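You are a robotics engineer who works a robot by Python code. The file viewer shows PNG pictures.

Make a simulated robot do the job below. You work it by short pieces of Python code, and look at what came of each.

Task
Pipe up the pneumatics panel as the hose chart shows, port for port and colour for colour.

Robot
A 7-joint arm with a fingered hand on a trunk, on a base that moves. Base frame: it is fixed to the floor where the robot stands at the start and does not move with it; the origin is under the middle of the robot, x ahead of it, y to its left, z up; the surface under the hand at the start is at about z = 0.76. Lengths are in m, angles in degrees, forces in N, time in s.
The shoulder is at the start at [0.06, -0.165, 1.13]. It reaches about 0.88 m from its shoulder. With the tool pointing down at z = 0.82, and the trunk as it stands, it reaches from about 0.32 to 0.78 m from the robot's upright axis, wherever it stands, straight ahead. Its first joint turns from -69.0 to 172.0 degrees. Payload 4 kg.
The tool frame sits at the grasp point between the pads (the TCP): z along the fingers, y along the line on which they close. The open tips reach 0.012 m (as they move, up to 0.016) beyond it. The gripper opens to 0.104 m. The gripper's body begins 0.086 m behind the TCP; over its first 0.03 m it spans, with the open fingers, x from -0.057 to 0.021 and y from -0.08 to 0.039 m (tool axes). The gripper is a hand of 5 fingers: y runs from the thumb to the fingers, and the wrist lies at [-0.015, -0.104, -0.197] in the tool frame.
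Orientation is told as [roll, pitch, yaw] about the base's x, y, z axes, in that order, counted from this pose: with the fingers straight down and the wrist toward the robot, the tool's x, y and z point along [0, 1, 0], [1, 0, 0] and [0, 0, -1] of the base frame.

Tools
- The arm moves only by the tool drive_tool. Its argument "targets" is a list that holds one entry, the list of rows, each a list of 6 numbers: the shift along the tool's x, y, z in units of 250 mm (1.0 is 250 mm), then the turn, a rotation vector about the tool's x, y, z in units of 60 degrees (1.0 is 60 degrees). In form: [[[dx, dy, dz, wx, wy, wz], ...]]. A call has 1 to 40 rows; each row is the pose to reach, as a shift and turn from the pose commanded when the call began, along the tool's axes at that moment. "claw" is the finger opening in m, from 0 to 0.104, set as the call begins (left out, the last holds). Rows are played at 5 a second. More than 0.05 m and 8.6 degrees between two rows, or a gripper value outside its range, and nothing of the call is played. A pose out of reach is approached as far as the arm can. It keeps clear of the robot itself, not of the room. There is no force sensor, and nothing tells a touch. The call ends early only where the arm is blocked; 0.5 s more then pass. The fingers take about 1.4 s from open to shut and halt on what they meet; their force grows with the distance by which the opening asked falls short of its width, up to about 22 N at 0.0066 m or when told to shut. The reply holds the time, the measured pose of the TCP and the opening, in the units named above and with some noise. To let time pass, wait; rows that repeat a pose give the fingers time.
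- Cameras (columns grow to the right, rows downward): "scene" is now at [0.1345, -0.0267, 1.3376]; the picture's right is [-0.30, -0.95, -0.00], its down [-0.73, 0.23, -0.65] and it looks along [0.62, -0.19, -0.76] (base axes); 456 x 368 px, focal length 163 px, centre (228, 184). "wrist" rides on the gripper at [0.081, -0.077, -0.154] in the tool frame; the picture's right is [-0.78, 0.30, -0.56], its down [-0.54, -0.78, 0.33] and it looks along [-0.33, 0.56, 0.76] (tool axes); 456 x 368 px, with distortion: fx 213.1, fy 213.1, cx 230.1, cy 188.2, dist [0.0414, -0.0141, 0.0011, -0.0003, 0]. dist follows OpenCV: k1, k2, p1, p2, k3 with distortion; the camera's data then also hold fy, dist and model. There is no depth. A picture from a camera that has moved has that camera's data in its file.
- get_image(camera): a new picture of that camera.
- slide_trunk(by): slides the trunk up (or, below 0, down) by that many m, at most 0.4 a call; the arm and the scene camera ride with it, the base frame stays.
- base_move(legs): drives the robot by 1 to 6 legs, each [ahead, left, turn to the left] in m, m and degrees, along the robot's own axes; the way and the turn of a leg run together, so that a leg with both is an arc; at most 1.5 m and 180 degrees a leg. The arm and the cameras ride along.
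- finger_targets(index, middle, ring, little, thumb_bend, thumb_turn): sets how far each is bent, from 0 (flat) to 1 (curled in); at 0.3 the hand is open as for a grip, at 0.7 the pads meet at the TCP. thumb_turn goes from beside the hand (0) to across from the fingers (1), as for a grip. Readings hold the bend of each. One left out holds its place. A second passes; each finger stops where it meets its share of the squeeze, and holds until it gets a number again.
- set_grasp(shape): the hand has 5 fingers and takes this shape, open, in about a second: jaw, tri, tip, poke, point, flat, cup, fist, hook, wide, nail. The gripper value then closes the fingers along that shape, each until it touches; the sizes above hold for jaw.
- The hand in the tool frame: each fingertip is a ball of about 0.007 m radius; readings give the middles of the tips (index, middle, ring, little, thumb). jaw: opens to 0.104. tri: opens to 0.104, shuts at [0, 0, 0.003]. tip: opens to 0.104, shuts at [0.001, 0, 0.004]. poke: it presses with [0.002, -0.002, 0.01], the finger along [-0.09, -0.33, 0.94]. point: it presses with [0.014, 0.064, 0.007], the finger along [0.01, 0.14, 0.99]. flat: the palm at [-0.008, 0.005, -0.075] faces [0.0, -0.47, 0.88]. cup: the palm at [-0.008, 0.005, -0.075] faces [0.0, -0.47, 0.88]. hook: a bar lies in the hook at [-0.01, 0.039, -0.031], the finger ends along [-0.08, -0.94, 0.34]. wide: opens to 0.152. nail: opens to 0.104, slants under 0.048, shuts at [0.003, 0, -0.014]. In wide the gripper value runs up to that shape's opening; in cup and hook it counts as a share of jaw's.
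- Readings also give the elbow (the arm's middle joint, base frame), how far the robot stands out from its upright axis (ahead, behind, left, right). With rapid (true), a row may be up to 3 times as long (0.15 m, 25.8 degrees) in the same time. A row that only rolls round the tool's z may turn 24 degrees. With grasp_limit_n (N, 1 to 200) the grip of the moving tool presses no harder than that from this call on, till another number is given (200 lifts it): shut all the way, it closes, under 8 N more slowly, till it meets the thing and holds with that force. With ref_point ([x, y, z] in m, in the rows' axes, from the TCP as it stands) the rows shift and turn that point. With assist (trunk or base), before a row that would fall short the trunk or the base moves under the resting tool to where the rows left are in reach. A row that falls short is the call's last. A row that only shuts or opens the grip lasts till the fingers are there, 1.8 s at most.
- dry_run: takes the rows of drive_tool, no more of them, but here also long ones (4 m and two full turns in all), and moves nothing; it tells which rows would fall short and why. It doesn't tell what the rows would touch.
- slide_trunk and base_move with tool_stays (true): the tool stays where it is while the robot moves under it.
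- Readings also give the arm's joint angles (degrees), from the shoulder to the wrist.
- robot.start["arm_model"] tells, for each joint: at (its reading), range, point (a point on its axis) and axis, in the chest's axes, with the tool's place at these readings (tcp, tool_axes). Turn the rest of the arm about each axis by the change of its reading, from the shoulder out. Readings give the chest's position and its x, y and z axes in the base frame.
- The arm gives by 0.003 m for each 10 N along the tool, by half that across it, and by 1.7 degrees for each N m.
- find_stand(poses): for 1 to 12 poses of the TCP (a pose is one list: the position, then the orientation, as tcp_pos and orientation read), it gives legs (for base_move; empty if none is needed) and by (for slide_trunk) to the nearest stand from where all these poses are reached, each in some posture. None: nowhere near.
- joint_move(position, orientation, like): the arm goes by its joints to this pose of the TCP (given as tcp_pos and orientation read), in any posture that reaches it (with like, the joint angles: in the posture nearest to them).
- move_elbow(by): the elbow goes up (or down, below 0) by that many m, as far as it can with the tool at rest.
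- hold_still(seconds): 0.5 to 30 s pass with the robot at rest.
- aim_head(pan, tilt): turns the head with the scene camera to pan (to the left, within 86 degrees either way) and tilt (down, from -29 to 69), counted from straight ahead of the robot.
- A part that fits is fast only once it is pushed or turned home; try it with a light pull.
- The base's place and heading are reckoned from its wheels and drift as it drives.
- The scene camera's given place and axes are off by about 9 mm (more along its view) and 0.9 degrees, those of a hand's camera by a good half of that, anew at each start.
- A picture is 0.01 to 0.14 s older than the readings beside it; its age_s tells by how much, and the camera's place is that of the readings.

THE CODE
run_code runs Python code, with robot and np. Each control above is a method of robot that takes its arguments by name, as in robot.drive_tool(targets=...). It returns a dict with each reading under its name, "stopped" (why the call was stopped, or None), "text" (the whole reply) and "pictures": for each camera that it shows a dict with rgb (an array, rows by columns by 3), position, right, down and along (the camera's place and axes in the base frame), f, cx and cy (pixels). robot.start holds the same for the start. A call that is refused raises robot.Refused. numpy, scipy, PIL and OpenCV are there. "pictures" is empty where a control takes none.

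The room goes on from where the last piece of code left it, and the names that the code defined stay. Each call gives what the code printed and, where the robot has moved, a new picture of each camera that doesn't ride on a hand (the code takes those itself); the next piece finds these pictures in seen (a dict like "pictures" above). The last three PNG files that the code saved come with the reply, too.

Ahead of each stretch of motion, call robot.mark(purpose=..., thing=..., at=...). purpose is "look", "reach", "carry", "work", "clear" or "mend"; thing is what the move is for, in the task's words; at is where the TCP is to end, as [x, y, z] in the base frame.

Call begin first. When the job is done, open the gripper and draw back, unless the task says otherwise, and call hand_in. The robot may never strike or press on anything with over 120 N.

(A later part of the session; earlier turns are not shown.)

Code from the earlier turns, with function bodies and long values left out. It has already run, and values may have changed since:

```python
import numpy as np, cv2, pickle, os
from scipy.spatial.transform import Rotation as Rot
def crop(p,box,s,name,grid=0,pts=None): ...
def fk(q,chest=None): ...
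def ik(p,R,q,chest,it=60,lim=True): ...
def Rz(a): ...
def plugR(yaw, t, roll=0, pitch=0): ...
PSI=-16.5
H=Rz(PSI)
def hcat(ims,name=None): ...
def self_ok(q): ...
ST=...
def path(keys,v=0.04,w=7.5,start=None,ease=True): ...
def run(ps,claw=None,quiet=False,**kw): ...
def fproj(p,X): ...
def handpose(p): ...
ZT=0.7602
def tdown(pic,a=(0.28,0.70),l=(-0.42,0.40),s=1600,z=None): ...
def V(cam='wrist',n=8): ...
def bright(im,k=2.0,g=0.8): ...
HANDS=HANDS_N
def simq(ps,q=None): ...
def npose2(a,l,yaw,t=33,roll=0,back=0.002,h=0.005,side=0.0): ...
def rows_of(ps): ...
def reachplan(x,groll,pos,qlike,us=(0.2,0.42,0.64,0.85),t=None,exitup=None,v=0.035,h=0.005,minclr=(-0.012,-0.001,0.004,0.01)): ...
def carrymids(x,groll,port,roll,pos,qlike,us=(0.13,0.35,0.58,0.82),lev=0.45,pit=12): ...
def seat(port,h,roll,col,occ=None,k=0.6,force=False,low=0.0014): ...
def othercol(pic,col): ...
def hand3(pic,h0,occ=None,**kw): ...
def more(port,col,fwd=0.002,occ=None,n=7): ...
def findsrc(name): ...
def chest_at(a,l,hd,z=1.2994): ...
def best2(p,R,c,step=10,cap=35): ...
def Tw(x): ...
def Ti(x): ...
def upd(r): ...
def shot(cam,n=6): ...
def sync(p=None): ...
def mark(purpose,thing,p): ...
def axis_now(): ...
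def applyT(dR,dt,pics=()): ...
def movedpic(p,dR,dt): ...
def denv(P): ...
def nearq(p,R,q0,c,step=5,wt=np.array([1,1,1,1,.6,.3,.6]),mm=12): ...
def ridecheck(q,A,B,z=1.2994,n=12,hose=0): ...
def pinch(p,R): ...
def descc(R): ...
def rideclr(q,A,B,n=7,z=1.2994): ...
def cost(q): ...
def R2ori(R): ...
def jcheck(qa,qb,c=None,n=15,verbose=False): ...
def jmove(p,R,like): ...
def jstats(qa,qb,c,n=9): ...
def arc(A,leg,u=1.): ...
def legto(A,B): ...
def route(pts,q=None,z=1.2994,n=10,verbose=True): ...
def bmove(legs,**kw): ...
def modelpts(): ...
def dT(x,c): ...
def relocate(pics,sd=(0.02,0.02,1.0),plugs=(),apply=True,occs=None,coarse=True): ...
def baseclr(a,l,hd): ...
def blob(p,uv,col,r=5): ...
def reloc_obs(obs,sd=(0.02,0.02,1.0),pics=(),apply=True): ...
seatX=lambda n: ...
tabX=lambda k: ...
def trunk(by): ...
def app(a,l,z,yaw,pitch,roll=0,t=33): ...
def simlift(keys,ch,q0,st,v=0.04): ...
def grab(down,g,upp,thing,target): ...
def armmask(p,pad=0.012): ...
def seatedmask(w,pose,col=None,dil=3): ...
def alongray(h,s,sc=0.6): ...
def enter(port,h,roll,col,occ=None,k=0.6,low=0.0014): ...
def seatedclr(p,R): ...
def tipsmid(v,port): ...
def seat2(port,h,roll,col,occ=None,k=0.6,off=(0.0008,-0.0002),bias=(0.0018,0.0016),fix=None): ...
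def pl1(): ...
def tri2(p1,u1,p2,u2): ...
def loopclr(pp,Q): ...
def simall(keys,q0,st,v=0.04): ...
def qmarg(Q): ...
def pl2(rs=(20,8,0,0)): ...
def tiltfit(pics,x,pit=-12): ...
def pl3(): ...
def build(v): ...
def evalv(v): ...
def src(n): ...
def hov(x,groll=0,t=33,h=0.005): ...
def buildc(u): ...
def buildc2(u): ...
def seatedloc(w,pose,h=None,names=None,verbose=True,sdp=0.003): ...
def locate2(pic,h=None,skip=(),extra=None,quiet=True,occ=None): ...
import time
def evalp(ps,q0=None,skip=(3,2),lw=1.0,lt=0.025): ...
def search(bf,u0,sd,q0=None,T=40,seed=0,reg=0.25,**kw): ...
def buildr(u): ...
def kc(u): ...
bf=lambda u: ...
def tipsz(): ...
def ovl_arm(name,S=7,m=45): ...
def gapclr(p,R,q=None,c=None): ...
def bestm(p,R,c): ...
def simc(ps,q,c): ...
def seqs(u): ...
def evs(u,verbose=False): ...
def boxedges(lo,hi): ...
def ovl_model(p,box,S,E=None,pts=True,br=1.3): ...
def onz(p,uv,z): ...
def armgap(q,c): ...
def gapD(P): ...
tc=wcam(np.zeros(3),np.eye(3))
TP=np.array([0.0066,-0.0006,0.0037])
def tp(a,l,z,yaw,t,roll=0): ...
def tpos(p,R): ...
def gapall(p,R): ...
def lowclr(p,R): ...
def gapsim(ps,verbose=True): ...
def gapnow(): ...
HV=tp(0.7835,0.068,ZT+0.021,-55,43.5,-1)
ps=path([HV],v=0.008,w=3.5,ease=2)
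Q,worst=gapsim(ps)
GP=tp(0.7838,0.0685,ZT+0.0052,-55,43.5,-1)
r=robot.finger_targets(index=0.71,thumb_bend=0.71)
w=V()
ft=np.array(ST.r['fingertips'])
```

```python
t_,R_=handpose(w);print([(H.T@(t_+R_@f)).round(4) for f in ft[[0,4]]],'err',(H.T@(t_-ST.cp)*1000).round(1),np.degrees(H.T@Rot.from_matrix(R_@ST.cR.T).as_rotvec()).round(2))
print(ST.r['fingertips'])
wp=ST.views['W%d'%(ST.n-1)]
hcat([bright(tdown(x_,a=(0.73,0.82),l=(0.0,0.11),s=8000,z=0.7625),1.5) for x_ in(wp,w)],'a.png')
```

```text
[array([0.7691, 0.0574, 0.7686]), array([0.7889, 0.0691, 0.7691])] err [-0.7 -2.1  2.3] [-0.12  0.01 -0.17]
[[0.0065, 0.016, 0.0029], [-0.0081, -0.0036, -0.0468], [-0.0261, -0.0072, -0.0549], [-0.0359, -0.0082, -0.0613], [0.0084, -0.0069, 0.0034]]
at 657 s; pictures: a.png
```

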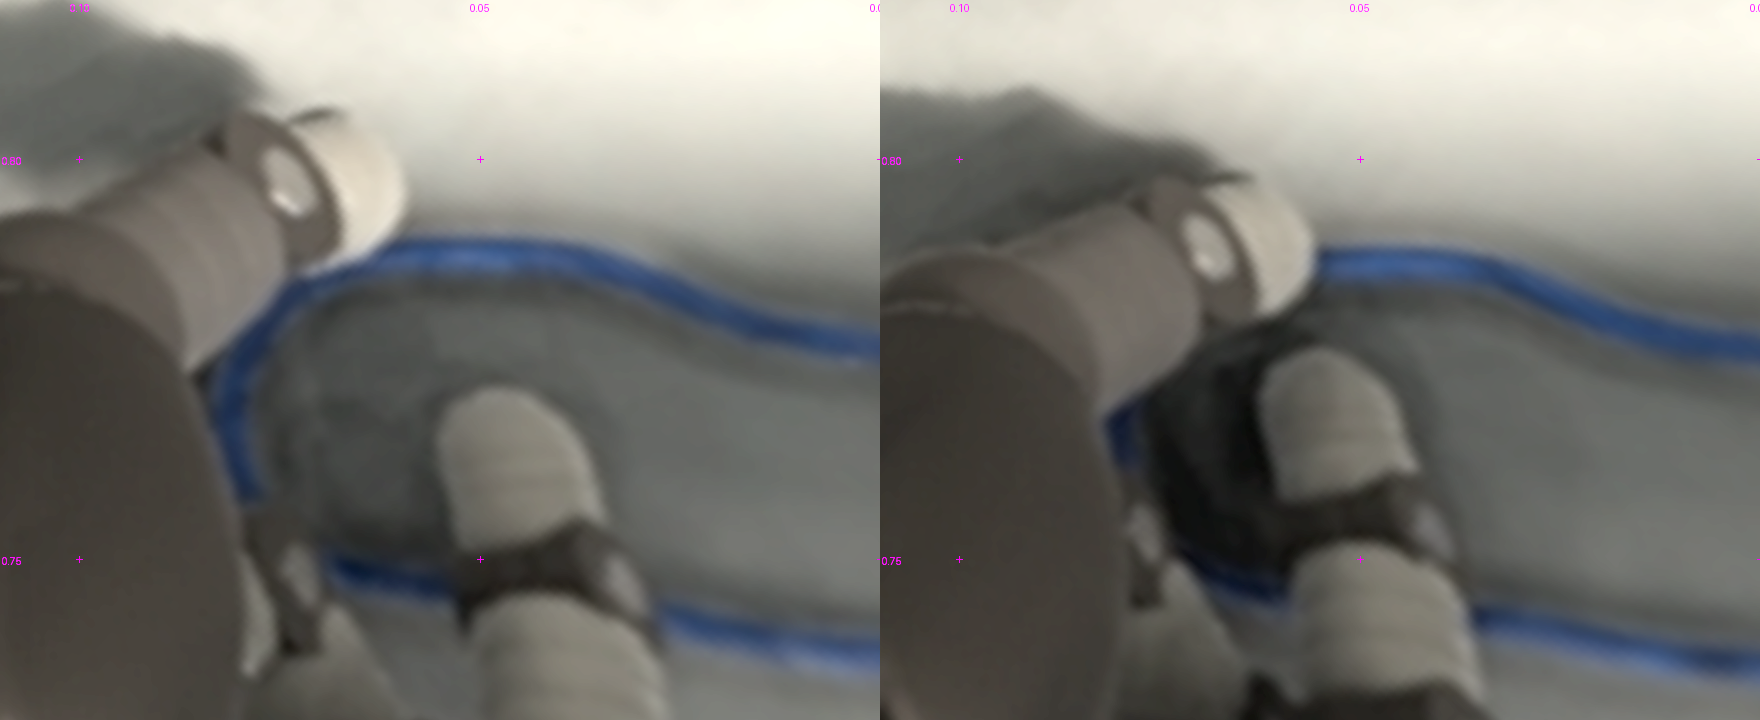

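```python
gap_tip=gapall
def gap_nail(p,R):
    S=np.vstack([HANDS[:17],[[0.083,-0.081,-0.16,0.019],[0.05,-0.08,-0.16,0.008],[0.002,0.02,-0.014,0.007],[0.002,-0.02,-0.015,0.007],[-0.015,-0.104,-0.197,0.044]]]).copy();S[16,3]=0.038
    return gapD((S[:,:3]@R.T+p)@H)-S[:,3]
def wallbase(a,l,hd):
    # front corners of the base (rounded 0.06) against the skirting
    return 0.828-0.0125*(l-0.2)-(a+0.18*(abs(np.cos(np.radians(hd)))+abs(np.sin(np.radians(hd))))+0.06)
def deep(u,x,verbose=False):
    c=chest_at(u[0],u[1],u[2],u[3]);G_=npose2(x[0],x[1],u[5],u[7],u[6],0.002,0.005)
    q,e=ik(*G_,np.array([40,35,85,60,-55,-55,110.])+u[4]*np.array([0.5,-0.15,1,0,-1,0.4,-0.35]),c)
    if e>1e-3:return -200-e*1000
    hg=gap_nail(*G_).min(1);ag=armgap(q,c)
    if verbose:print(np.round(u,3).tolist(),'q',q.round(),'hand',hg.round(3),'arm',ag.round(3),'elbow',(H.T@fk(q,c)[2][3]).round(3),'base',round(baseclr(*u[:3]),3),round(wallbase(*u[:3]),3))
    return min(hg.min()*1000,12)*1.5+min(ag.min()*1000,20)+min(qmarg(q[None]),q[3]-15,20)*0.3-max(0,0.035-baseclr(*u[:3]))*1000-max(0,0.045-wallbase(*u[:3]))*1000-max(0,u[6]-11)*1.5-0.12*abs(u[5]-x[2])-max(0,u[7]-32)*3-abs(u[3]-1.3)*10-(0 if self_ok(q) else 20)
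for x_ in((0.757,-0.152,-95),(0.772,-0.06,-92)):
    u=np.array([0.51,0.70,10,1.27,0,-66,11,31.]);sd=np.array([0.02,0.02,8,0.03,8,4,1.5,1.5]);rng=np.random.default_rng(0);best=deep(u,x_);t0=time.time()
    while time.time()-t0<12:
        c_=u+(rng.random(len(u))<0.4)*rng.normal(size=len(u))*sd*rng.choice([0.2,0.5,1]);s_=deep(c_,x_)
        if s_>best:best,u=s_,c_
    print(x_,round(best,1));deep(u,x_,True)
```

```text
(0.757, -0.152, -95) 17.8
[0.512, 0.663, 2.456, 1.192, 17.294, -73.517, 10.931, 31.838] q [ 45.  35. 100.  50. -77. -49. 100.] hand [0.001 0.182 0.219 0.008] arm [0.04  0.014 0.16  0.014] elbow [0.774 0.29  0.998] base 0.046 0.063
(0.772, -0.06, -92) 34.6
[0.507, 0.673, 6.725, 1.283, 6.767, -65.325, 11.025, 31.898] q [ 31.  22.  99.  59. -59. -45.  96.] hand [0.009 0.093 0.149 0.011] arm [0.049 0.018 0.145 0.018] elbow [0.756 0.381 1.016] base 0.039 0.055
at 657 s; pictures: none, as the robot has not moved
```

```python
A0=np.array(axis_now());z0=ST.ch[0][2];print(A0,z0,(H.T@(chest_at(*A0,z0)[0]-ST.ch[0])*1000).round(1))
def chest2(a,l,hd,z):
    """chest after a move from the present stand"""
    Rd=Rz(hd-A0[2]);o=Rd@(ST.ch[0]-H@[A0[0],A0[1],0]);o[2]=z
    return (H@[a,l,0]+o,Rd@ST.ch[1])
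XP=(0.757,-0.152)
def fullsim(u,verbose=False):
    S_=np.array(u[:3]);q=ST.q.copy();rec=[]
    P0=app(0.785,0.07,0.82,-72,0,22,32);P1_=app(0.788,u[4],0.86,u[5],u[6],u[7],31)
    G_=npose2(u[11],XP[1],u[8],32,u[9],0.002,0.005)
    def go(ps,c,tag):
        nonlocal q
        for p,R in ps:
            q,e=ik(p,R,q,c)
            if e>1e-3:return False
            rec.append((tag,p,R,q,c))
        return True
    if not go(path([P0,P1_],v=0.06,w=14,start=(ST.cp,ST.cR),ease=False),ST.ch,'up'):return -300
    for s_ in(0.33,0.67,1):
        if not go([P1_],chest2(*A0,z0+(u[3]-z0)*s_),'trunk'):return -290
    for s_ in(0.25,0.5,0.75,1):
        c=chest2(*(A0+(S_-A0)*s_),u[3])
        if not go([P1_],c,'base'):return -280
    if not go(path([app(0.78,-0.10,0.825,u[12],u[13],u[14],31),G_],v=0.06,w=14,start=P1_,ease=False),c,'in'):return -270
    if not go(path([app(0.775,-0.145,0.80,(u[8]+u[15])/2,0,(u[9]+u[17])/2,32),app(0.785,-0.13,0.88,u[15],u[16],u[17],32),app(u[21],u[22],1.14,u[18],u[19],u[20],32)],v=0.06,w=14,start=G_,ease=False),c,'out'):return -260
    HG=np.array([gap_nail(p,R).min(1) for _,p,R,_,_ in rec]);AG=np.array([armgap(q_,c_) for _,_,_,q_,c_ in rec]);Q=np.array([x[3] for x in rec])
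    if verbose:
        for x,hg,ag in zip(rec,HG,AG):print(x[0],pinch(x[1],x[2]).round(3),x[3].round(),hg.round(3),ag.round(3),(H.T@fk(x[3],x[4])[2][3]).round(3))
        print('base',baseclr(*S_),wallbase(*S_))
    pen=np.clip(0.02-AG.min(1),0,None);ph=np.clip(0.014-HG.min(1),0,None)[1:]
    return -pen.max()*1000-pen.sum()*200-ph.max()*1000-ph.sum()*150+min(qmarg(Q),Q[:,3].min()-15,20)*0.3-max(0,0.04-baseclr(*S_))*1000-max(0,0.045-wallbase(*S_))*1000-max(0,u[9]-11)*1.5-0.15*abs(u[8]+95)-abs(u[3]-z0)*10-abs(u[11]-XP[0])*200
u0=np.array([0.512,0.665,4,1.22, 0.04,-78,8,28, -68,11,0,0.768, -76,5,24, -78,8,28, -78,15,28,0.788,-0.06])
sd=np.array([0.015,0.015,6,0.03, 0.02,5,6,4, 3,1,0,0.003, 5,5,4, 5,6,4, 6,10,5,0.004,0.04])
rng=np.random.default_rng(0);u=u0.copy();best=fullsim(u);t0=time.time();print(best);n=0
while time.time()-t0<100:
    c_=u+(rng.random(len(u))<0.25)*rng.normal(size=len(u))*sd*rng.choice([0.3,0.6,1]);s_=fullsim(c_);n+=1
    if s_>best:best,u=s_,c_
print(n,best,u.round(3).tolist());fullsim(u,True);uD=u
```

```text
[ 0.391   0.7808 15.7526] 1.3001 [ 1.4 -2.1  0. ]
-183.23585451299414
687 -78.17057033830142 [0.526, 0.669, 2.807, 1.181, 0.067, -75.204, 26.706, 23.401, -72.382, 11.515, 0.0, 0.764, -74.806, 16.685, 20.629, -69.634, 24.975, 18.852, -57.567, -2.39, 27.318, 0.788, -0.181]
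up [0.778 0.078 0.786] [ 23.  26.  87.  48. -63. -46. 121.] [0.014 0.016 0.047 0.012] [0.05  0.028 0.138 0.032] [0.655 0.506 1.027]
up [0.782 0.074 0.8  ] [ 28.  30.  91.  48. -57. -53. 115.] [0.021 0.024 0.059 0.01 ] [0.046 0.019 0.164 0.028] [0.673 0.49  1.047]
up [0.786 0.068 0.832] [ 32.  30.  94.  54. -54. -55. 114.] [0.024 0.023 0.079 0.014] [0.044 0.016 0.194 0.029] [0.688 0.495 1.055]
up [0.788 0.067 0.849] [ 30.  24.  93.  62. -54. -47. 120.] [0.024 0.017 0.081 0.019] [0.046 0.023 0.189 0.035] [0.684 0.524 1.038]
up [0.788 0.067 0.86 ] [ 28.  20.  91.  64. -61. -37. 131.] [0.023 0.014 0.08  0.022] [0.054 0.037 0.175 0.039] [0.672 0.545 1.022]
trunk [0.788 0.067 0.86 ] [ 30.  19.  90.  71. -57. -41. 123.] [0.023 0.014 0.08  0.022] [0.056 0.039 0.171 0.038] [0.683 0.552 0.988]
trunk [0.788 0.067 0.86 ] [ 33.  19.  89.  77. -54. -46. 117.] [0.023 0.014 0.08  0.022] [0.057 0.04  0.167 0.036] [0.693 0.556 0.954]
trunk [0.788 0.067 0.86 ] [ 35.  19.  87.  82. -53. -50. 112.] [0.023 0.014 0.08  0.022] [0.058 0.041 0.163 0.035] [0.704 0.555 0.923]
base [0.788 0.067 0.86 ] [ 35.  11.  86.  93. -49. -51. 107.] [0.023 0.014 0.08  0.022] [0.06  0.042 0.162 0.033] [0.722 0.557 0.91 ]
base [0.788 0.067 0.86 ] [ 34.   3.  85. 102. -46. -52. 103.] [0.023 0.014 0.08  0.022] [0.062 0.044 0.16  0.031] [0.738 0.557 0.901]
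base [0.788 0.067 0.86 ] [ 32.  -4.  83. 110. -43. -53. 100.] [0.023 0.014 0.08  0.022] [0.063 0.045 0.16  0.029] [0.752 0.557 0.894]
base [0.788 0.067 0.86 ] [ 30. -11.  82. 117. -39. -54.  97.] [0.023 0.014 0.08  0.022] [0.064 0.046 0.159 0.02 ] [0.764 0.558 0.891]
in [0.787 0.016 0.857] [ 31.  -2.  83. 109. -38. -55.  96.] [0.022 0.014 0.11  0.022] [0.048 0.019 0.145 0.015] [0.77  0.504 0.889]
in [ 0.785 -0.035  0.848] [ 31.   7.  84.  99. -38. -56.  96.] [0.02  0.035 0.143 0.022] [0.048 0.018 0.135 0.014] [0.772 0.451 0.895]
in [ 0.782 -0.083  0.832] [ 32.  16.  85.  87. -40. -57.  96.] [0.017 0.081 0.174 0.021] [0.048 0.021 0.128 0.018] [0.769 0.397 0.908]
in [ 0.774 -0.124  0.805] [ 32.  26.  85.  71. -46. -58.  98.] [0.012 0.134 0.199 0.016] [0.04  0.01  0.124 0.023] [0.759 0.344 0.928]
in [ 0.763 -0.15   0.768] [ 31.  36.  84.  50. -54. -60. 102.] [0.006 0.182 0.219 0.005] [ 0.014 -0.01   0.133  0.016] [0.741 0.293 0.955]
out [ 0.779 -0.141  0.821] [ 35.  32.  85.  65. -47. -62.  92.] [0.018 0.162 0.238 0.012] [0.037 0.008 0.142 0.019] [0.764 0.315 0.952]
out [ 0.783 -0.133  0.851] [ 33.  24.  86.  78. -40. -53.  90.] [0.018 0.121 0.213 0.026] [0.043 0.013 0.134 0.018] [0.769 0.352 0.929]
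out [ 0.786 -0.131  0.905] [ 35.  23.  84.  85. -36. -54.  88.] [0.018 0.106 0.236 0.027] [0.042 0.018 0.145 0.01 ] [0.777 0.359 0.931]
out [ 0.787 -0.136  0.964] [ 39.  28.  80.  88. -36. -63.  83.] [0.018 0.115 0.297 0.027] [0.041 0.021 0.158 0.   ] [0.787 0.335 0.955]
out [ 0.787 -0.147  1.024] [ 44.  36.  75.  85. -37. -75.  78.] [0.017 0.141 0.356 0.027] [ 0.04   0.02   0.181 -0.004] [0.792 0.294 0.996]
out [ 0.788 -0.162  1.083] [ 53.  49.  66.  74. -38. -88.  74.] [0.017 0.208 0.42  0.028] [0.031 0.007 0.232 0.008] [0.781 0.243 1.061]
out [ 0.788 -0.181  1.14 ] [ 73.  65.  44.  48. -35. -98.  76.] [0.042 0.302 0.486 0.029] [ 0.007 -0.006  0.328  0.052] [0.737 0.193 1.156]
base 0.04974570902230951 0.047469725620052805
at 657 s; pictures: none, as the robot has not moved
```

```python
XP=(0.772,-0.06)
def swivel(q,p,R,c,d):
    """turn the elbow about the shoulder-wrist line by about d degrees of J3"""
    for k in range(max(1,int(abs(d)/4))):
        pp,RR,pts,axs=fk(q,c);J=np.vstack([np.cross(axs,pp-pts).T,0.3*axs.T]);n_=np.linalg.svd(J)[2][-1];n_=n_*np.sign(n_[0])
        q,e=ik(p,R,q+n_*d/max(1,int(abs(d)/4)),c)
    return q
def fullsim(u,verbose=False):
    S_=np.array(u[:3]);q=ST.q.copy();rec=[]
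    P0=app(0.785,0.07,0.82,-72,0,22,32);P1_=app(0.788,u[4],0.85,u[5],u[6],u[7],31)
    G_=npose2(u[11],XP[1],u[8],32,u[9],0.002,0.005)
    def go(ps,c,tag):
        nonlocal q
        for p,R in ps:
            q,e=ik(p,R,q,c)
            if e>1e-3:return False
            rec.append((tag,p,R,q,c))
        return True
    if not go(path([P0,P1_],v=0.06,w=14,start=(ST.cp,ST.cR),ease=False),ST.ch,'up'):return -300
    rec.clear()
    for s_ in(0.5,1):
        if not go([P1_],chest2(*A0,z0+(u[3]-z0)*s_),'trunk'):return -290
    for s_ in(0.33,0.67,1):
        c=chest2(*(A0+(S_-A0)*s_),u[3])
        if not go([P1_],c,'base'):return -280
    q=swivel(q,*P1_,c,u[10])
    if not go([P1_]+path([app(0.781,-0.035,0.815,u[12],u[13],u[14],31),G_],v=0.05,w=12,start=P1_,ease=False),c,'in'):return -270
    if not go(path([app(0.777,-0.055,0.795,(u[8]+u[15])/2,0,(u[9]+u[17])/2,32),app(0.786,u[18],0.86,u[15],u[16],u[17],32)],v=0.05,w=12,start=G_,ease=False),c,'out'):return -260
    HG=np.array([gap_nail(p,R).min(1) for _,p,R,_,_ in rec]);AG=np.array([armgap(q_,c_) for _,_,_,q_,c_ in rec]);Q=np.array([x[3] for x in rec])
    if verbose:
        for x,hg,ag in zip(rec,HG,AG):print(x[0],pinch(x[1],x[2]).round(3),x[3].round(),hg.round(3),ag.round(3),(H.T@fk(x[3],x[4])[2][3]).round(3))
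        print('base',baseclr(*S_),wallbase(*S_))
    pen=np.clip(0.022-AG.min(1),0,None);ph=np.clip(0.014-HG.min(1),0,None)
    return -pen.max()*1000-pen.sum()*200-ph.max()*1000-ph.sum()*150+min(qmarg(Q),Q[:,3].min()-15,20)*0.3-max(0,0.045-baseclr(*S_))*1000-max(0,0.05-wallbase(*S_))*1000-max(0,u[9]-11)*1.5-0.15*abs(u[8]+92)-abs(u[3]-z0)*10-abs(u[11]-XP[0])*300-0.05*abs(u[10])
u0=np.array([0.50,0.68,6,1.28, 0.06,-77,10,27, -67,11,0,0.772, -74,5,22, -76,8,26, 0.0])
sd=np.array([0.015,0.015,6,0.03, 0.015,5,6,4, 3,1,6,0.003, 5,5,4, 5,6,4, 0.03])
rng=np.random.default_rng(0);u=u0.copy();best=fullsim(u);t0=time.time();print(best);n=0
while time.time()-t0<100:
    c_=u+(rng.random(len(u))<0.25)*rng.normal(size=len(u))*sd*rng.choice([0.3,0.6,1]);s_=fullsim(c_);n+=1
    if s_>best:best,u=s_,c_
print(n,best,u.round(3).tolist());fullsim(u,True);uD=u
```

```text
-42.49034840886009
963 -24.609255341713226 [0.512, 0.679, 0.66, 1.239, 0.068, -77.11, 21.06, 26.469, -65.679, 10.919, 2.194, 0.772, -74.242, 12.182, 20.456, -74.223, 20.13, 23.909, -0.016]
trunk [0.788 0.068 0.85 ] [ 32.  21.  92.  69. -53. -44. 120.] [0.023 0.015 0.074 0.023] [0.05  0.03  0.177 0.038] [0.689 0.543 1.004]
trunk [0.788 0.068 0.85 ] [ 33.  21.  91.  74. -52. -48. 116.] [0.023 0.015 0.074 0.023] [0.051 0.031 0.174 0.037] [0.697 0.546 0.979]
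base [0.788 0.068 0.85 ] [ 34.  10.  89.  86. -48. -49. 109.] [0.023 0.015 0.074 0.023] [0.054 0.034 0.172 0.034] [0.72  0.551 0.965]
base [0.788 0.068 0.85 ] [ 34.  -1.  87.  97. -44. -50. 104.] [0.023 0.015 0.074 0.023] [0.056 0.036 0.171 0.031] [0.74  0.554 0.958]
base [0.788 0.068 0.85 ] [ 33. -11.  85. 106. -41. -50. 100.] [0.023 0.015 0.074 0.023] [0.058 0.037 0.171 0.028] [0.757 0.555 0.956]
in [0.788 0.068 0.85 ] [ 34. -11.  86. 106. -41. -49.  99.] [0.023 0.015 0.074 0.023] [0.059 0.038 0.171 0.022] [0.762 0.556 0.959]
in [0.787 0.024 0.843] [ 34.  -3.  87.  98. -42. -51.  99.] [0.022 0.016 0.103 0.021] [0.049 0.019 0.16  0.017] [0.768 0.507 0.959]
in [ 0.783 -0.018  0.827] [ 34.   6.  87.  88. -45. -52.  98.] [0.02  0.038 0.128 0.018] [0.05  0.019 0.153 0.02 ] [0.766 0.458 0.962]
in [ 0.778 -0.048  0.798] [ 33.  13.  86.  76. -49. -54.  97.] [0.017 0.073 0.148 0.014] [0.05  0.02  0.143 0.021] [0.755 0.414 0.966]
in [ 0.771 -0.058  0.768] [ 31.  18.  85.  66. -53. -54.  95.] [0.01  0.093 0.148 0.009] [0.041 0.012 0.132 0.019] [0.74  0.388 0.967]
out [ 0.778 -0.053  0.804] [ 36.  17.  87.  73. -49. -60.  93.] [0.018 0.092 0.163 0.014] [0.05  0.02  0.165 0.02 ] [0.762 0.392 0.98 ]
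out [ 0.784 -0.035  0.838] [ 37.  10.  88.  85. -44. -57.  92.] [0.019 0.056 0.155 0.022] [0.049 0.018 0.173 0.012] [0.774 0.43  0.975]
out [ 0.786 -0.016  0.86 ] [ 35.   3.  87.  94. -40. -49.  94.] [0.02  0.023 0.14  0.025] [0.045 0.015 0.168 0.015] [0.771 0.472 0.963]
base 0.06826030314119041 0.06745621027387017
at 657 s; pictures: none, as the robot has not moved
```

```python
IXO=np.array([0.006,0.0574,0.0024])
def gap_peg(p,R):
    S=np.vstack([HANDS[:17],[[0.083,-0.081,-0.16,0.019],[0.05,-0.08,-0.16,0.008],[*IXO,0.007],[0.008,-0.007,0.0034,0.008],[-0.015,-0.104,-0.197,0.044]]]).copy();S[16,3]=0.038
    S[6]=[0.006,0.065,-0.02,0.008];S[7]=[0.007,0.058,-0.047,0.009];S[8]=[0.006,-0.028,-0.02,0.01];S[9]=[0.006,-0.04,-0.06,0.015]
    return gapD((S[:,:3]@R.T+p)@H)-S[:,3]
def pg(a,l,h,yaw,t,roll):
    R=plugR(PSI+yaw,t,roll);return H@[a,l,ZT+h]-R@IXO,R
def dragsc(u,verbose=False):
    q=ST.q.copy();out=[];
    for l_,s_ in((0.06,0),(0.085,0.24),(0.11,0.48),(0.135,0.7),(0.15,0.85),(0.167,1)):
        v_=u[:4]*(1-s_)+u[4:]*s_;P_=pg(v_[0]/100,l_,0.007,*v_[1:]);q,e=ik(*P_,q,ST.ch)
        if e>1e-3:return -100
        D=gap_peg(*P_);ag=armgap(q,ST.ch);out.append(min(D[[0,1,3]].min(),ag.min(),lowclr(*P_),np.delete(D[2],19).min()))
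        if verbose:print(l_,q.round(),D.min(1).round(3),D.argmin(1),ag.round(3),round(lowclr(*P_),3))
    return min(min(out),0.016)*1000+0.1*np.minimum(out,0.016).sum()*1000-max(0,abs(u[0]-76.8)-0.2)*8-max(0,abs(u[4]-77.2)-0.2)*4-0.01*np.abs(u[1:4]-u[5:]).sum()-max(0,25-qmarg(q[None]))*0.2
u=np.array([76.8,-80,45,30,77.2,-85,45,35.]);sd=np.array([0.3,5,5,5]*2);rng=np.random.default_rng(0);best=dragsc(u);t0=time.time()
while time.time()-t0<25:
    c_=u+(rng.random(len(u))<0.4)*rng.normal(size=len(u))*sd*rng.choice([0.2,0.5,1]);s_=dragsc(c_)
    if s_>best:best,u=s_,c_
print(best,u.round(2).tolist());dragsc(u,True);uP=u
```

```text
16.63381326218575 [76.62, -79.03, 40.41, 36.5, 77.13, -79.3, 7.33, 36.17]
0.06 [ 32.  27.  97.  54. -49. -49. 125.] [0.037 0.021 0.04  0.016] [ 7 21 11  8] [0.047 0.02  0.173 0.031] 0.022
0.085 [ 34.  26.  98.  59. -44. -57. 114.] [0.036 0.016 0.035 0.015] [13 21  5  8] [0.044 0.019 0.187 0.035] 0.028
0.11 [ 35.  25.  98.  63. -42. -64. 106.] [0.036 0.012 0.033 0.013] [13 21  3  8] [0.042 0.017 0.199 0.037] 0.033
0.135 [ 36.  25.  98.  65. -41. -71. 100.] [0.036 0.011 0.03  0.012] [13 21  3  8] [0.042 0.018 0.207 0.037] 0.037
0.15 [ 37.  25.  98.  65. -41. -76.  97.] [0.037 0.012 0.026 0.011] [13 21 19  8] [0.043 0.018 0.211 0.036] 0.039
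0.167 [ 37.  25.  98.  66. -41. -80.  94.] [0.039 0.01  0.009 0.01 ] [13 13 19  8] [0.044 0.019 0.215 0.035] 0.04
at 657 s; pictures: none, as the robot has not moved
```

```python
sync(w);gapall=gap_tip
HP0=pg(0.767,0.056,0.02,*uP[1:4]);print(tpos(*HP0))
ps=path([(ST.cp+[0,0,0.008],ST.cR)],v=0.005,ease=False);ps+=path([HP0],v=0.012,w=5,ease=2,start=ps[-1]);Q,worst=gapsim(ps)
if worst>0.005:
    mark('mend','blue hose behind the panel: the pinch missed, use the index as a peg',HP0[0])
    run(ps,quiet=True)
    r=robot.finger_targets(index=0.3);upd(r);print(r['time'],r['bend'],r['fingertips'][0],r['fingertips'][4])
    gapall=gap_peg;gapnow();w=V();ft=np.array(ST.r['fingertips'])
    hcat([bright(crop(w,(0,0,456,368),2.2,None,pts=fproj(tc,np.vstack([ft[[0,4]],[[0.006,0.065,-0.02],[0.007,0.058,-0.047]]]))),1.2),bright(tdown(w,a=(0.70,0.86),l=(-0.02,0.14),s=5000,z=0.7625),1.5)],'a.png')
```

```text
[0.8134 0.0637 0.8142]
[0.783 0.066 0.772] [ 18.  23.  81.  47. -72. -42. 133.] [0.007 0.006 0.034 0.008] [0.054 0.038 0.116 0.04 ] 0.007
[0.783 0.066 0.776] [ 19.  23.  81.  48. -71. -42. 131.] [0.007 0.006 0.038 0.008] [0.054 0.038 0.12  0.04 ] 0.011
[0.785 0.066 0.778] [ 20.  23.  82.  49. -70. -42. 130.] [0.01  0.008 0.039 0.01 ] [0.054 0.037 0.124 0.039] 0.012
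[0.788 0.066 0.783] [ 21.  23.  84.  50. -67. -43. 129.] [0.014 0.012 0.043 0.014] [0.054 0.036 0.132 0.036] 0.015
[0.792 0.065 0.787] [ 23.  24.  86.  51. -64. -44. 127.] [0.019 0.015 0.047 0.013] [0.054 0.034 0.14  0.033] 0.017
[0.795 0.065 0.791] [ 25.  24.  88.  52. -61. -45. 126.] [0.024 0.018 0.047 0.012] [0.054 0.032 0.147 0.031] 0.02
[0.799 0.065 0.796] [ 26.  25.  89.  53. -58. -46. 125.] [0.028 0.021 0.047 0.011] [0.053 0.03  0.154 0.03 ] 0.022
[0.802 0.064 0.8  ] [ 28.  25.  91.  54. -55. -47. 125.] [0.03  0.024 0.048 0.011] [0.052 0.028 0.162 0.029] 0.025
[0.806 0.064 0.804] [ 29.  26.  93.  54. -53. -48. 124.] [0.032 0.025 0.049 0.012] [0.05  0.025 0.169 0.029] 0.028
[0.809 0.064 0.809] [ 31.  27.  94.  55. -51. -49. 124.] [0.034 0.024 0.051 0.013] [0.049 0.023 0.175 0.029] 0.031
[0.812 0.064 0.812] [ 32.  27.  95.  55. -49. -50. 124.] [0.037 0.022 0.052 0.012] [0.048 0.021 0.181 0.029] 0.033
[0.813 0.064 0.814] [ 33.  27.  96.  56. -48. -51. 124.] [0.038 0.022 0.053 0.011] [0.047 0.02  0.183 0.03 ] 0.035
[0.813 0.064 0.814] [ 33.  27.  96.  56. -48. -51. 124.] [0.038 0.022 0.053 0.011] [0.047 0.019 0.184 0.03 ] 0.035
[0.813 0.064 0.814] [ 33.  27.  96.  56. -48. -51. 124.] [0.038 0.022 0.053 0.011] [0.047 0.019 0.184 0.03 ] 0.035
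marg 39 dq 3 worst 0.0063 every row is in reach
661.0 [0.49, 0.93, 0.95, 0.96, 0.72, 0.98] [0.0054, 0.0321, 0.006] [0.0063, -0.0064, 0.0035]
now [0.8153 0.0654 0.8121] hand [0.04  0.022 0.05  0.013] [10 21 11  8] arm [0.045 0.018 0.184 0.031] q [ 32.  27.  96.  56. -47. -51. 123.] low 0.0328 tips [0.0303 0.0553]
at 661 s; pictures: scene, a.png
```

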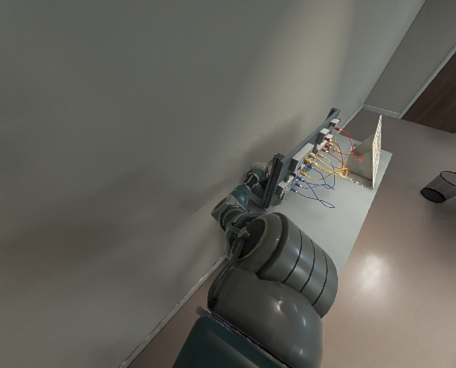

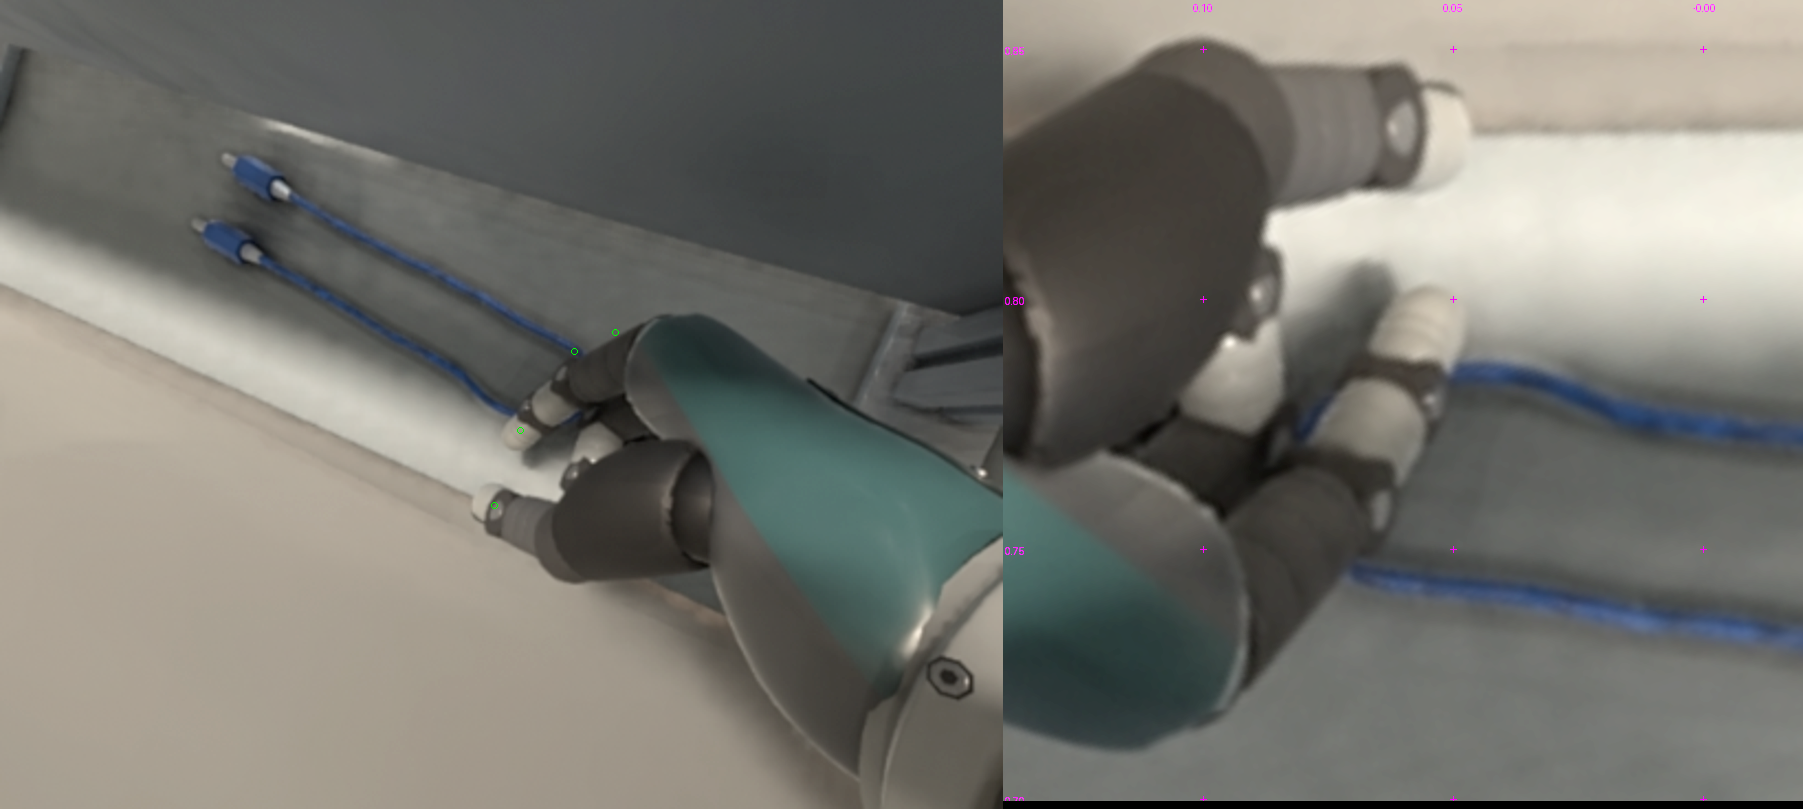

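```python
r=robot.hold_still(seconds=1.8);upd(r);print(r['time'],r['bend'],r['fingertips'][0],r['fingertips'][4]);gapnow()
w=V();ft=np.array(ST.r['fingertips']);t_,R_=handpose(w);print([(H.T@(t_+R_@f)).round(4) for f in ft[[0,4]]])
hcat([bright(crop(w,(0,0,456,368),2.2,None,pts=fproj(tc,np.vstack([ft[[0,4]],[[0.006,0.065,-0.02],[0.007,0.058,-0.047]]]))),1.2),bright(tdown(w,a=(0.66,0.86),l=(-0.02,0.26),s=3600,z=0.7625),1.5)],'a.png')
```

```text
662.8 [0.32, 0.93, 0.95, 0.96, 0.73, 0.98] [0.0058, 0.0552, 0.0044] [0.0063, -0.0064, 0.0035]
now [0.8153 0.0653 0.8122] hand [0.04  0.022 0.051 0.013] [10 21 11  8] arm [0.045 0.018 0.184 0.031] q [ 32.  27.  96.  56. -47. -51. 123.] low 0.0329 tips [0.0177 0.0554]
[array([0.7698, 0.0581, 0.7781]), array([0.8176, 0.0677, 0.8158])]
at 663 s; pictures: scene
```

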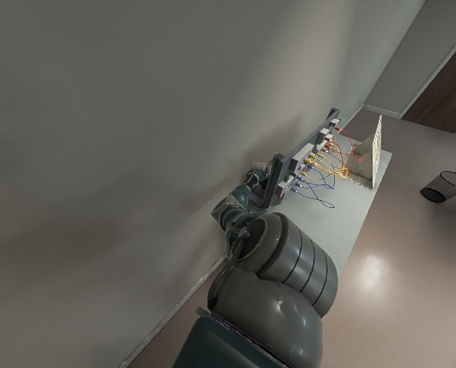

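View /workdir/a.png

```text
The path /workdir/a.png does not exist. Please provide a valid path.
```

```python
import os;print(os.getcwd(),os.listdir('.')[:30])
hcat([bright(crop(w,(0,0,456,368),2.2,None,pts=fproj(tc,np.vstack([ft[[0,4]],[[0.006,0.065,-0.02],[0.007,0.058,-0.047]]]))),1.2),bright(tdown(w,a=(0.66,0.86),l=(-0.02,0.26),s=3600,z=0.7625),1.5)],'c.png')
```

```text
/workdir/runs/start0 ['now.json', 'wrist.png', '.link', '.new', 'a.png', '.mark', 'c.png', 'scene.png', '.shown', 'printed.txt', 'pics', 'b.png']
at 663 s; pictures: none, as the robot has not moved
```

View /workdir/runs/start0/c.png

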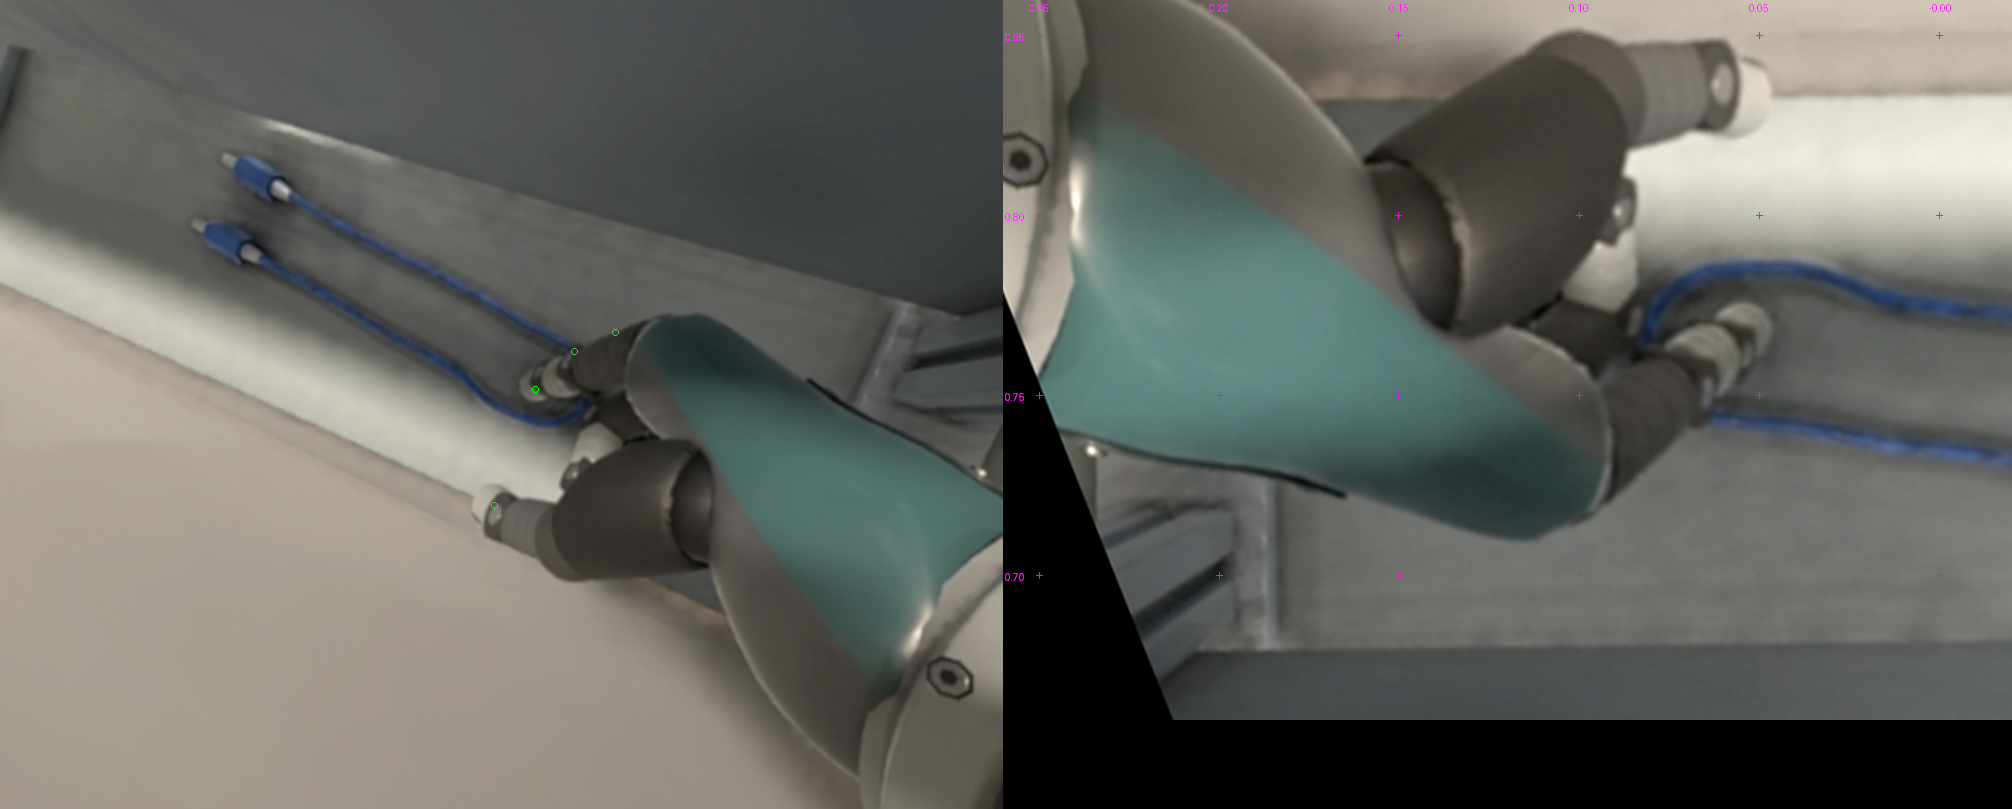

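```python
IXO=np.array([0.0058,0.056,0.0042]);sync(w)
def dpose(l_,h=0.0045):
    s_=np.clip((l_-0.06)/0.107,0,1);v_=np.array([76.75,-79,31,36.5])*(1-s_)+np.array([77.2,-79.3,7.3,36.2])*s_;return pg(v_[0]/100,l_,h,*v_[1:])
dn=path([dpose(0.058,0.010),dpose(0.06)],v=0.006,w=4,ease=1)
dr=path([dpose(l_) for l_ in(0.085,0.11,0.135,0.166)],v=0.011,w=4,start=dn[-1],ease=1)
Q,worst=gapsim(dn+dr);k=int(np.argmin([abs((H.T@(p+R@IXO))[1]-0.112) for p,R in dr]))+1;print(k,len(dr))
if worst>0.007:
    run(dn,quiet=True);mark('work','draw the blue hose along the gap toward the open end',dr[-1][0]);run(dr[:k],quiet=True);gapnow()
    w=V();ft=np.array(ST.r['fingertips']);t_,R_=handpose(w);print([(H.T@(t_+R_@f)).round(4) for f in ft[[0,4]]],ft[0])
    hcat([bright(crop(w,(0,0,456,368),2.0,None),1.2),bright(tdown(w,a=(0.66,0.86),l=(-0.16,0.2),s=3000,z=0.7625),1.5)],'a.png')
```

```text
[0.813 0.066 0.812] [ 32.  28.  96.  56. -46. -53. 121.] [0.037 0.018 0.052 0.016] [0.043 0.015 0.185 0.033] 0.034
[0.812 0.066 0.81 ] [ 32.  29.  97.  55. -44. -55. 117.] [0.035 0.014 0.056 0.017] [0.039 0.009 0.189 0.036] 0.035
[0.812 0.066 0.805] [ 32.  31.  97.  53. -43. -57. 114.] [0.033 0.012 0.057 0.017] [0.032 0.005 0.191 0.039] 0.033
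[0.812 0.067 0.801] [ 32.  31.  97.  52. -43. -57. 115.] [0.033 0.012 0.054 0.017] [0.032 0.005 0.187 0.04 ] 0.029
[0.812 0.068 0.799] [ 32.  31.  97.  52. -43. -57. 115.] [0.033 0.012 0.051 0.017] [0.032 0.005 0.186 0.04 ] 0.027
[0.812 0.074 0.799] [ 32.  31.  98.  53. -42. -58. 113.] [0.033 0.011 0.05  0.017] [0.033 0.005 0.187 0.04 ] 0.027
[0.813 0.084 0.799] [ 32.  30.  98.  55. -41. -61. 111.] [0.033 0.01  0.044 0.016] [0.035 0.005 0.191 0.04 ] 0.029
[0.813 0.095 0.799] [ 33.  29.  98.  57. -41. -63. 108.] [0.033 0.01  0.04  0.016] [0.035 0.005 0.194 0.04 ] 0.031
[0.813 0.106 0.799] [ 33.  28.  97.  59. -40. -66. 106.] [0.033 0.009 0.037 0.015] [0.035 0.006 0.197 0.04 ] 0.032
[0.814 0.117 0.799] [ 34.  28.  97.  60. -40. -68. 104.] [0.034 0.009 0.036 0.015] [0.035 0.007 0.2   0.04 ] 0.034
[0.815 0.128 0.799] [ 34.  27.  97.  61. -40. -71. 102.] [0.034 0.009 0.032 0.014] [0.036 0.009 0.203 0.04 ] 0.035
[0.815 0.139 0.799] [ 35.  26.  97.  63. -40. -73. 100.] [0.035 0.009 0.03  0.013] [0.037 0.01  0.206 0.04 ] 0.036
[0.816 0.15  0.799] [ 35.  26.  97.  64. -39. -75.  98.] [0.035 0.01  0.031 0.013] [0.038 0.012 0.208 0.039] 0.036
[0.816 0.161 0.799] [ 35.  25.  97.  65. -39. -78.  96.] [0.036 0.01  0.023 0.012] [0.04  0.014 0.21  0.038] 0.037
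[0.816 0.169 0.799] [ 36.  25.  97.  65. -39. -80.  95.] [0.037 0.009 0.014 0.011] [0.041 0.016 0.212 0.037] 0.038
[0.817 0.174 0.799] [ 36.  25.  97.  66. -39. -80.  94.] [0.037 0.008 0.01  0.011] [0.042 0.017 0.212 0.037] 0.038
marg 35 dq 4 worst 0.0048 every row is in reach
5 11
at 663 s; pictures: scene
```

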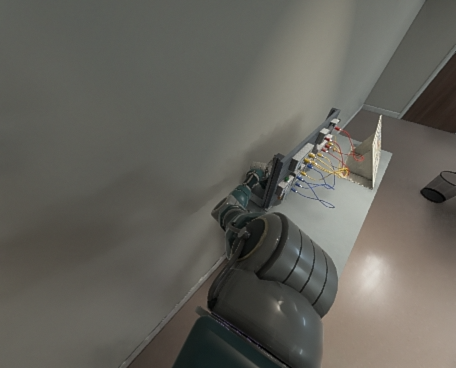

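```python
def dpose(l_,h=0.0045):
    s_=np.clip((l_-0.06)/0.107,0,1);v_=np.array([76.8,-80.3,37,36.5])*(1-s_)+np.array([77.25,-80,9,36.2])*s_;return pg(v_[0]/100,l_,h,*v_[1:])
dn=path([dpose(0.058,0.010),dpose(0.06)],v=0.006,w=4,ease=1)
dr=path([dpose(l_) for l_ in(0.085,0.11,0.135,0.166)],v=0.011,w=4,start=dn[-1],ease=1)
Q,worst=gapsim(dn+dr);k=int(np.argmin([abs((H.T@(p+R@IXO))[1]-0.112) for p,R in dr]))+1;print(k,len(dr))
if worst>0.007:
    run(dn,quiet=True);mark('work','draw the blue hose along the gap toward the open end',dr[-1][0]);run(dr[:k],quiet=True);gapnow()
    w=V();ft=np.array(ST.r['fingertips']);t_,R_=handpose(w);print([(H.T@(t_+R_@f)).round(4) for f in ft[[0,4]]],ft[0])
    hcat([bright(crop(w,(0,0,456,368),2.0,None),1.2),bright(tdown(w,a=(0.66,0.86),l=(-0.16,0.2),s=3000,z=0.7625),1.5)],'a.png')
```

```text
[0.813 0.066 0.81 ] [ 32.  28.  96.  56. -47. -52. 123.] [0.037 0.02  0.05  0.015] [0.045 0.017 0.183 0.031] 0.032
[0.812 0.065 0.805] [ 32.  29.  96.  54. -47. -53. 123.] [0.037 0.02  0.048 0.016] [0.044 0.015 0.181 0.031] 0.028
[0.812 0.066 0.801] [ 32.  29.  97.  53. -47. -52. 123.] [0.037 0.02  0.045 0.016] [0.044 0.016 0.178 0.032] 0.024
[0.812 0.067 0.799] [ 32.  29.  97.  53. -47. -52. 123.] [0.037 0.02  0.043 0.016] [0.044 0.016 0.176 0.032] 0.022
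[0.813 0.073 0.799] [ 32.  28.  97.  54. -46. -53. 121.] [0.037 0.019 0.041 0.016] [0.044 0.016 0.179 0.032] 0.023
[0.813 0.084 0.799] [ 33.  27.  97.  57. -44. -56. 117.] [0.036 0.017 0.039 0.015] [0.043 0.016 0.184 0.034] 0.025
[0.814 0.094 0.799] [ 33.  27.  97.  59. -43. -59. 114.] [0.036 0.016 0.035 0.015] [0.042 0.016 0.188 0.035] 0.027
[0.814 0.105 0.799] [ 34.  26.  97.  60. -42. -62. 111.] [0.036 0.014 0.032 0.014] [0.042 0.016 0.193 0.036] 0.029
[0.815 0.116 0.799] [ 34.  25.  97.  62. -41. -65. 108.] [0.036 0.013 0.032 0.014] [0.042 0.016 0.197 0.036] 0.031
[0.815 0.127 0.799] [ 35.  25.  97.  63. -41. -68. 105.] [0.036 0.012 0.029 0.013] [0.042 0.017 0.2   0.037] 0.033
[0.816 0.138 0.799] [ 35.  25.  97.  64. -40. -70. 103.] [0.036 0.012 0.028 0.013] [0.042 0.018 0.204 0.037] 0.035
[0.816 0.149 0.799] [ 35.  24.  97.  65. -40. -73. 101.] [0.036 0.012 0.029 0.012] [0.043 0.019 0.207 0.037] 0.036
[0.817 0.16  0.799] [ 36.  24.  97.  66. -40. -76.  98.] [0.037 0.01  0.023 0.011] [0.044 0.02  0.209 0.037] 0.037
[0.817 0.169 0.799] [ 36.  24.  97.  67. -40. -78.  97.] [0.037 0.008 0.014 0.011] [0.044 0.021 0.211 0.036] 0.037
[0.817 0.173 0.799] [ 36.  24.  97.  67. -40. -79.  96.] [0.038 0.008 0.01  0.011] [0.045 0.021 0.212 0.036] 0.038
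marg 36 dq 4 worst 0.008 every row is in reach
5 11
now [0.8173 0.1145 0.7999] hand [0.039 0.017 0.033 0.011] [13 21  5  8] arm [0.043 0.017 0.198 0.035] q [ 34.  26.  97.  62. -42. -65. 108.] low 0.0325 tips [0.008  0.0432]
[array([0.7746, 0.1067, 0.7678]), array([0.8218, 0.1159, 0.8031])] [0.0068 0.0532 0.0041]
at 665 s; pictures: scene, a.png
```

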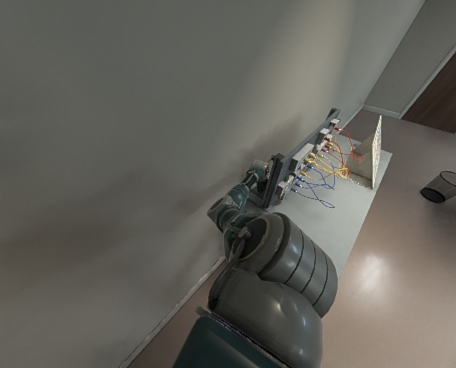

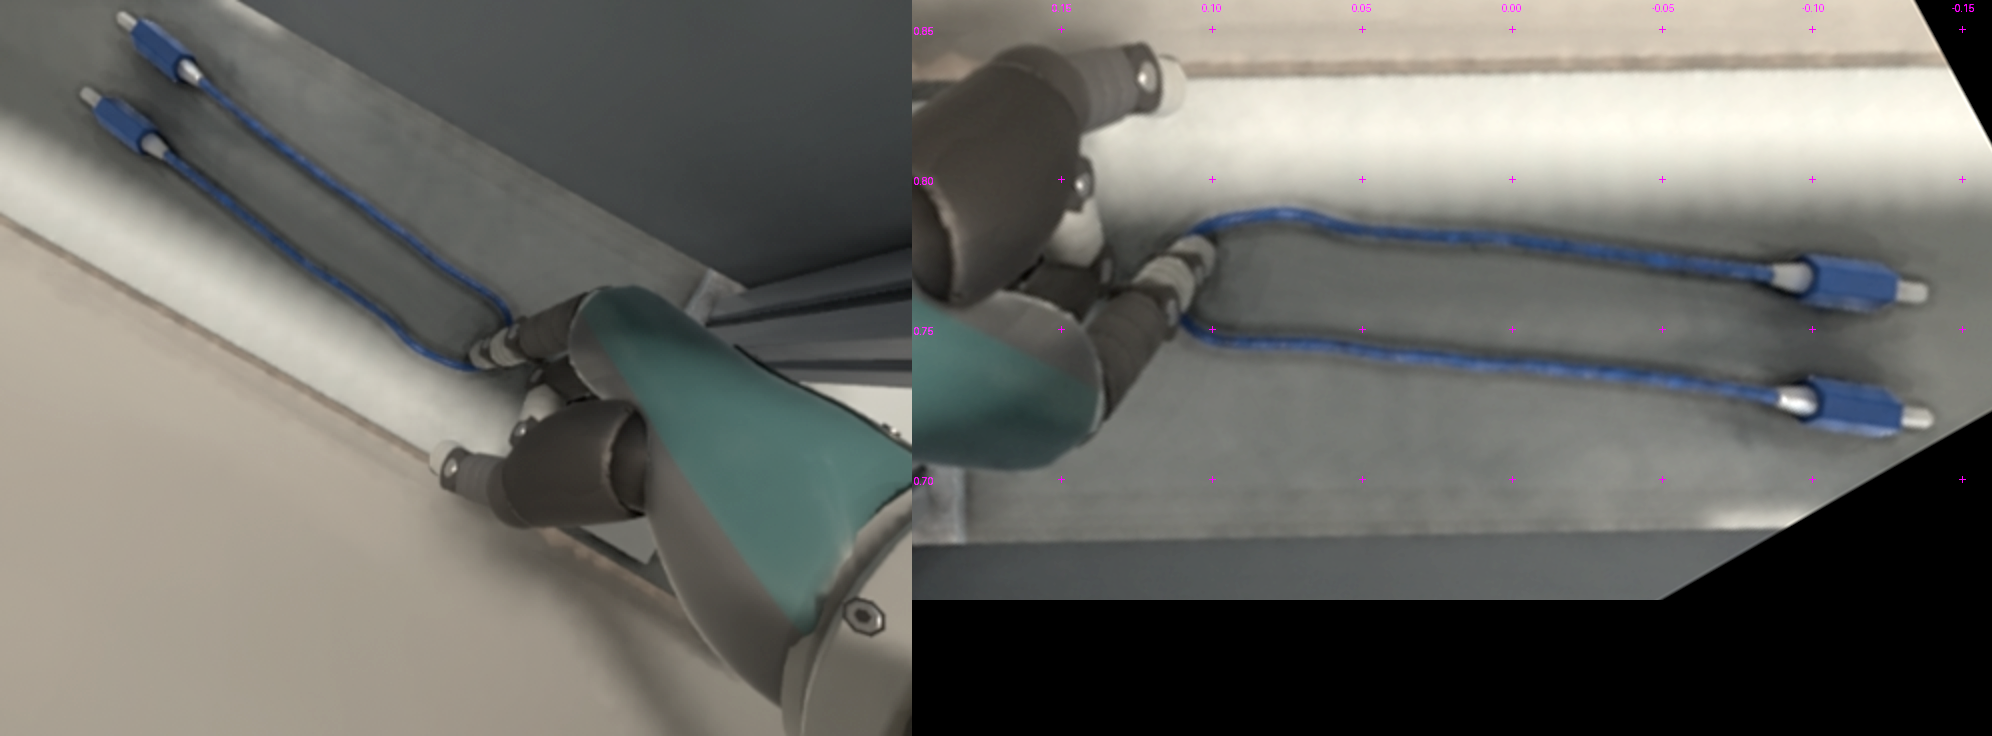

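```python
dr2=path([dpose(0.14),dpose(0.171)],v=0.011,w=4,ease=1);Q,worst=gapsim(dr2,False)
if worst>0.005:
    run(dr2,quiet=True);gapnow()
    w=V();ft=np.array(ST.r['fingertips']);t_,R_=handpose(w);print([(H.T@(t_+R_@f)).round(4) for f in ft[[0,4]]],ft[0])
    hcat([bright(crop(w,(0,0,456,368),2.0,None),1.2),bright(tdown(w,a=(0.66,0.86),l=(-0.11,0.25),s=3000,z=0.7625),1.5)],'a.png')
```

```text
marg 36 dq 3 worst 0.005 every row is in reach
now [0.8189 0.1751 0.8006] hand [0.04  0.01  0.008 0.009] [13 13 19  8] arm [0.047 0.024 0.215 0.034] q [ 36.  23.  96.  68. -40. -80.  96.] low 0.0399 tips [0.0074 0.0439]
[array([0.7735, 0.1697, 0.7657]), array([0.8221, 0.1781, 0.8024])] [0.0061 0.055  0.0043]
at 667 s; pictures: scene, a.png
```

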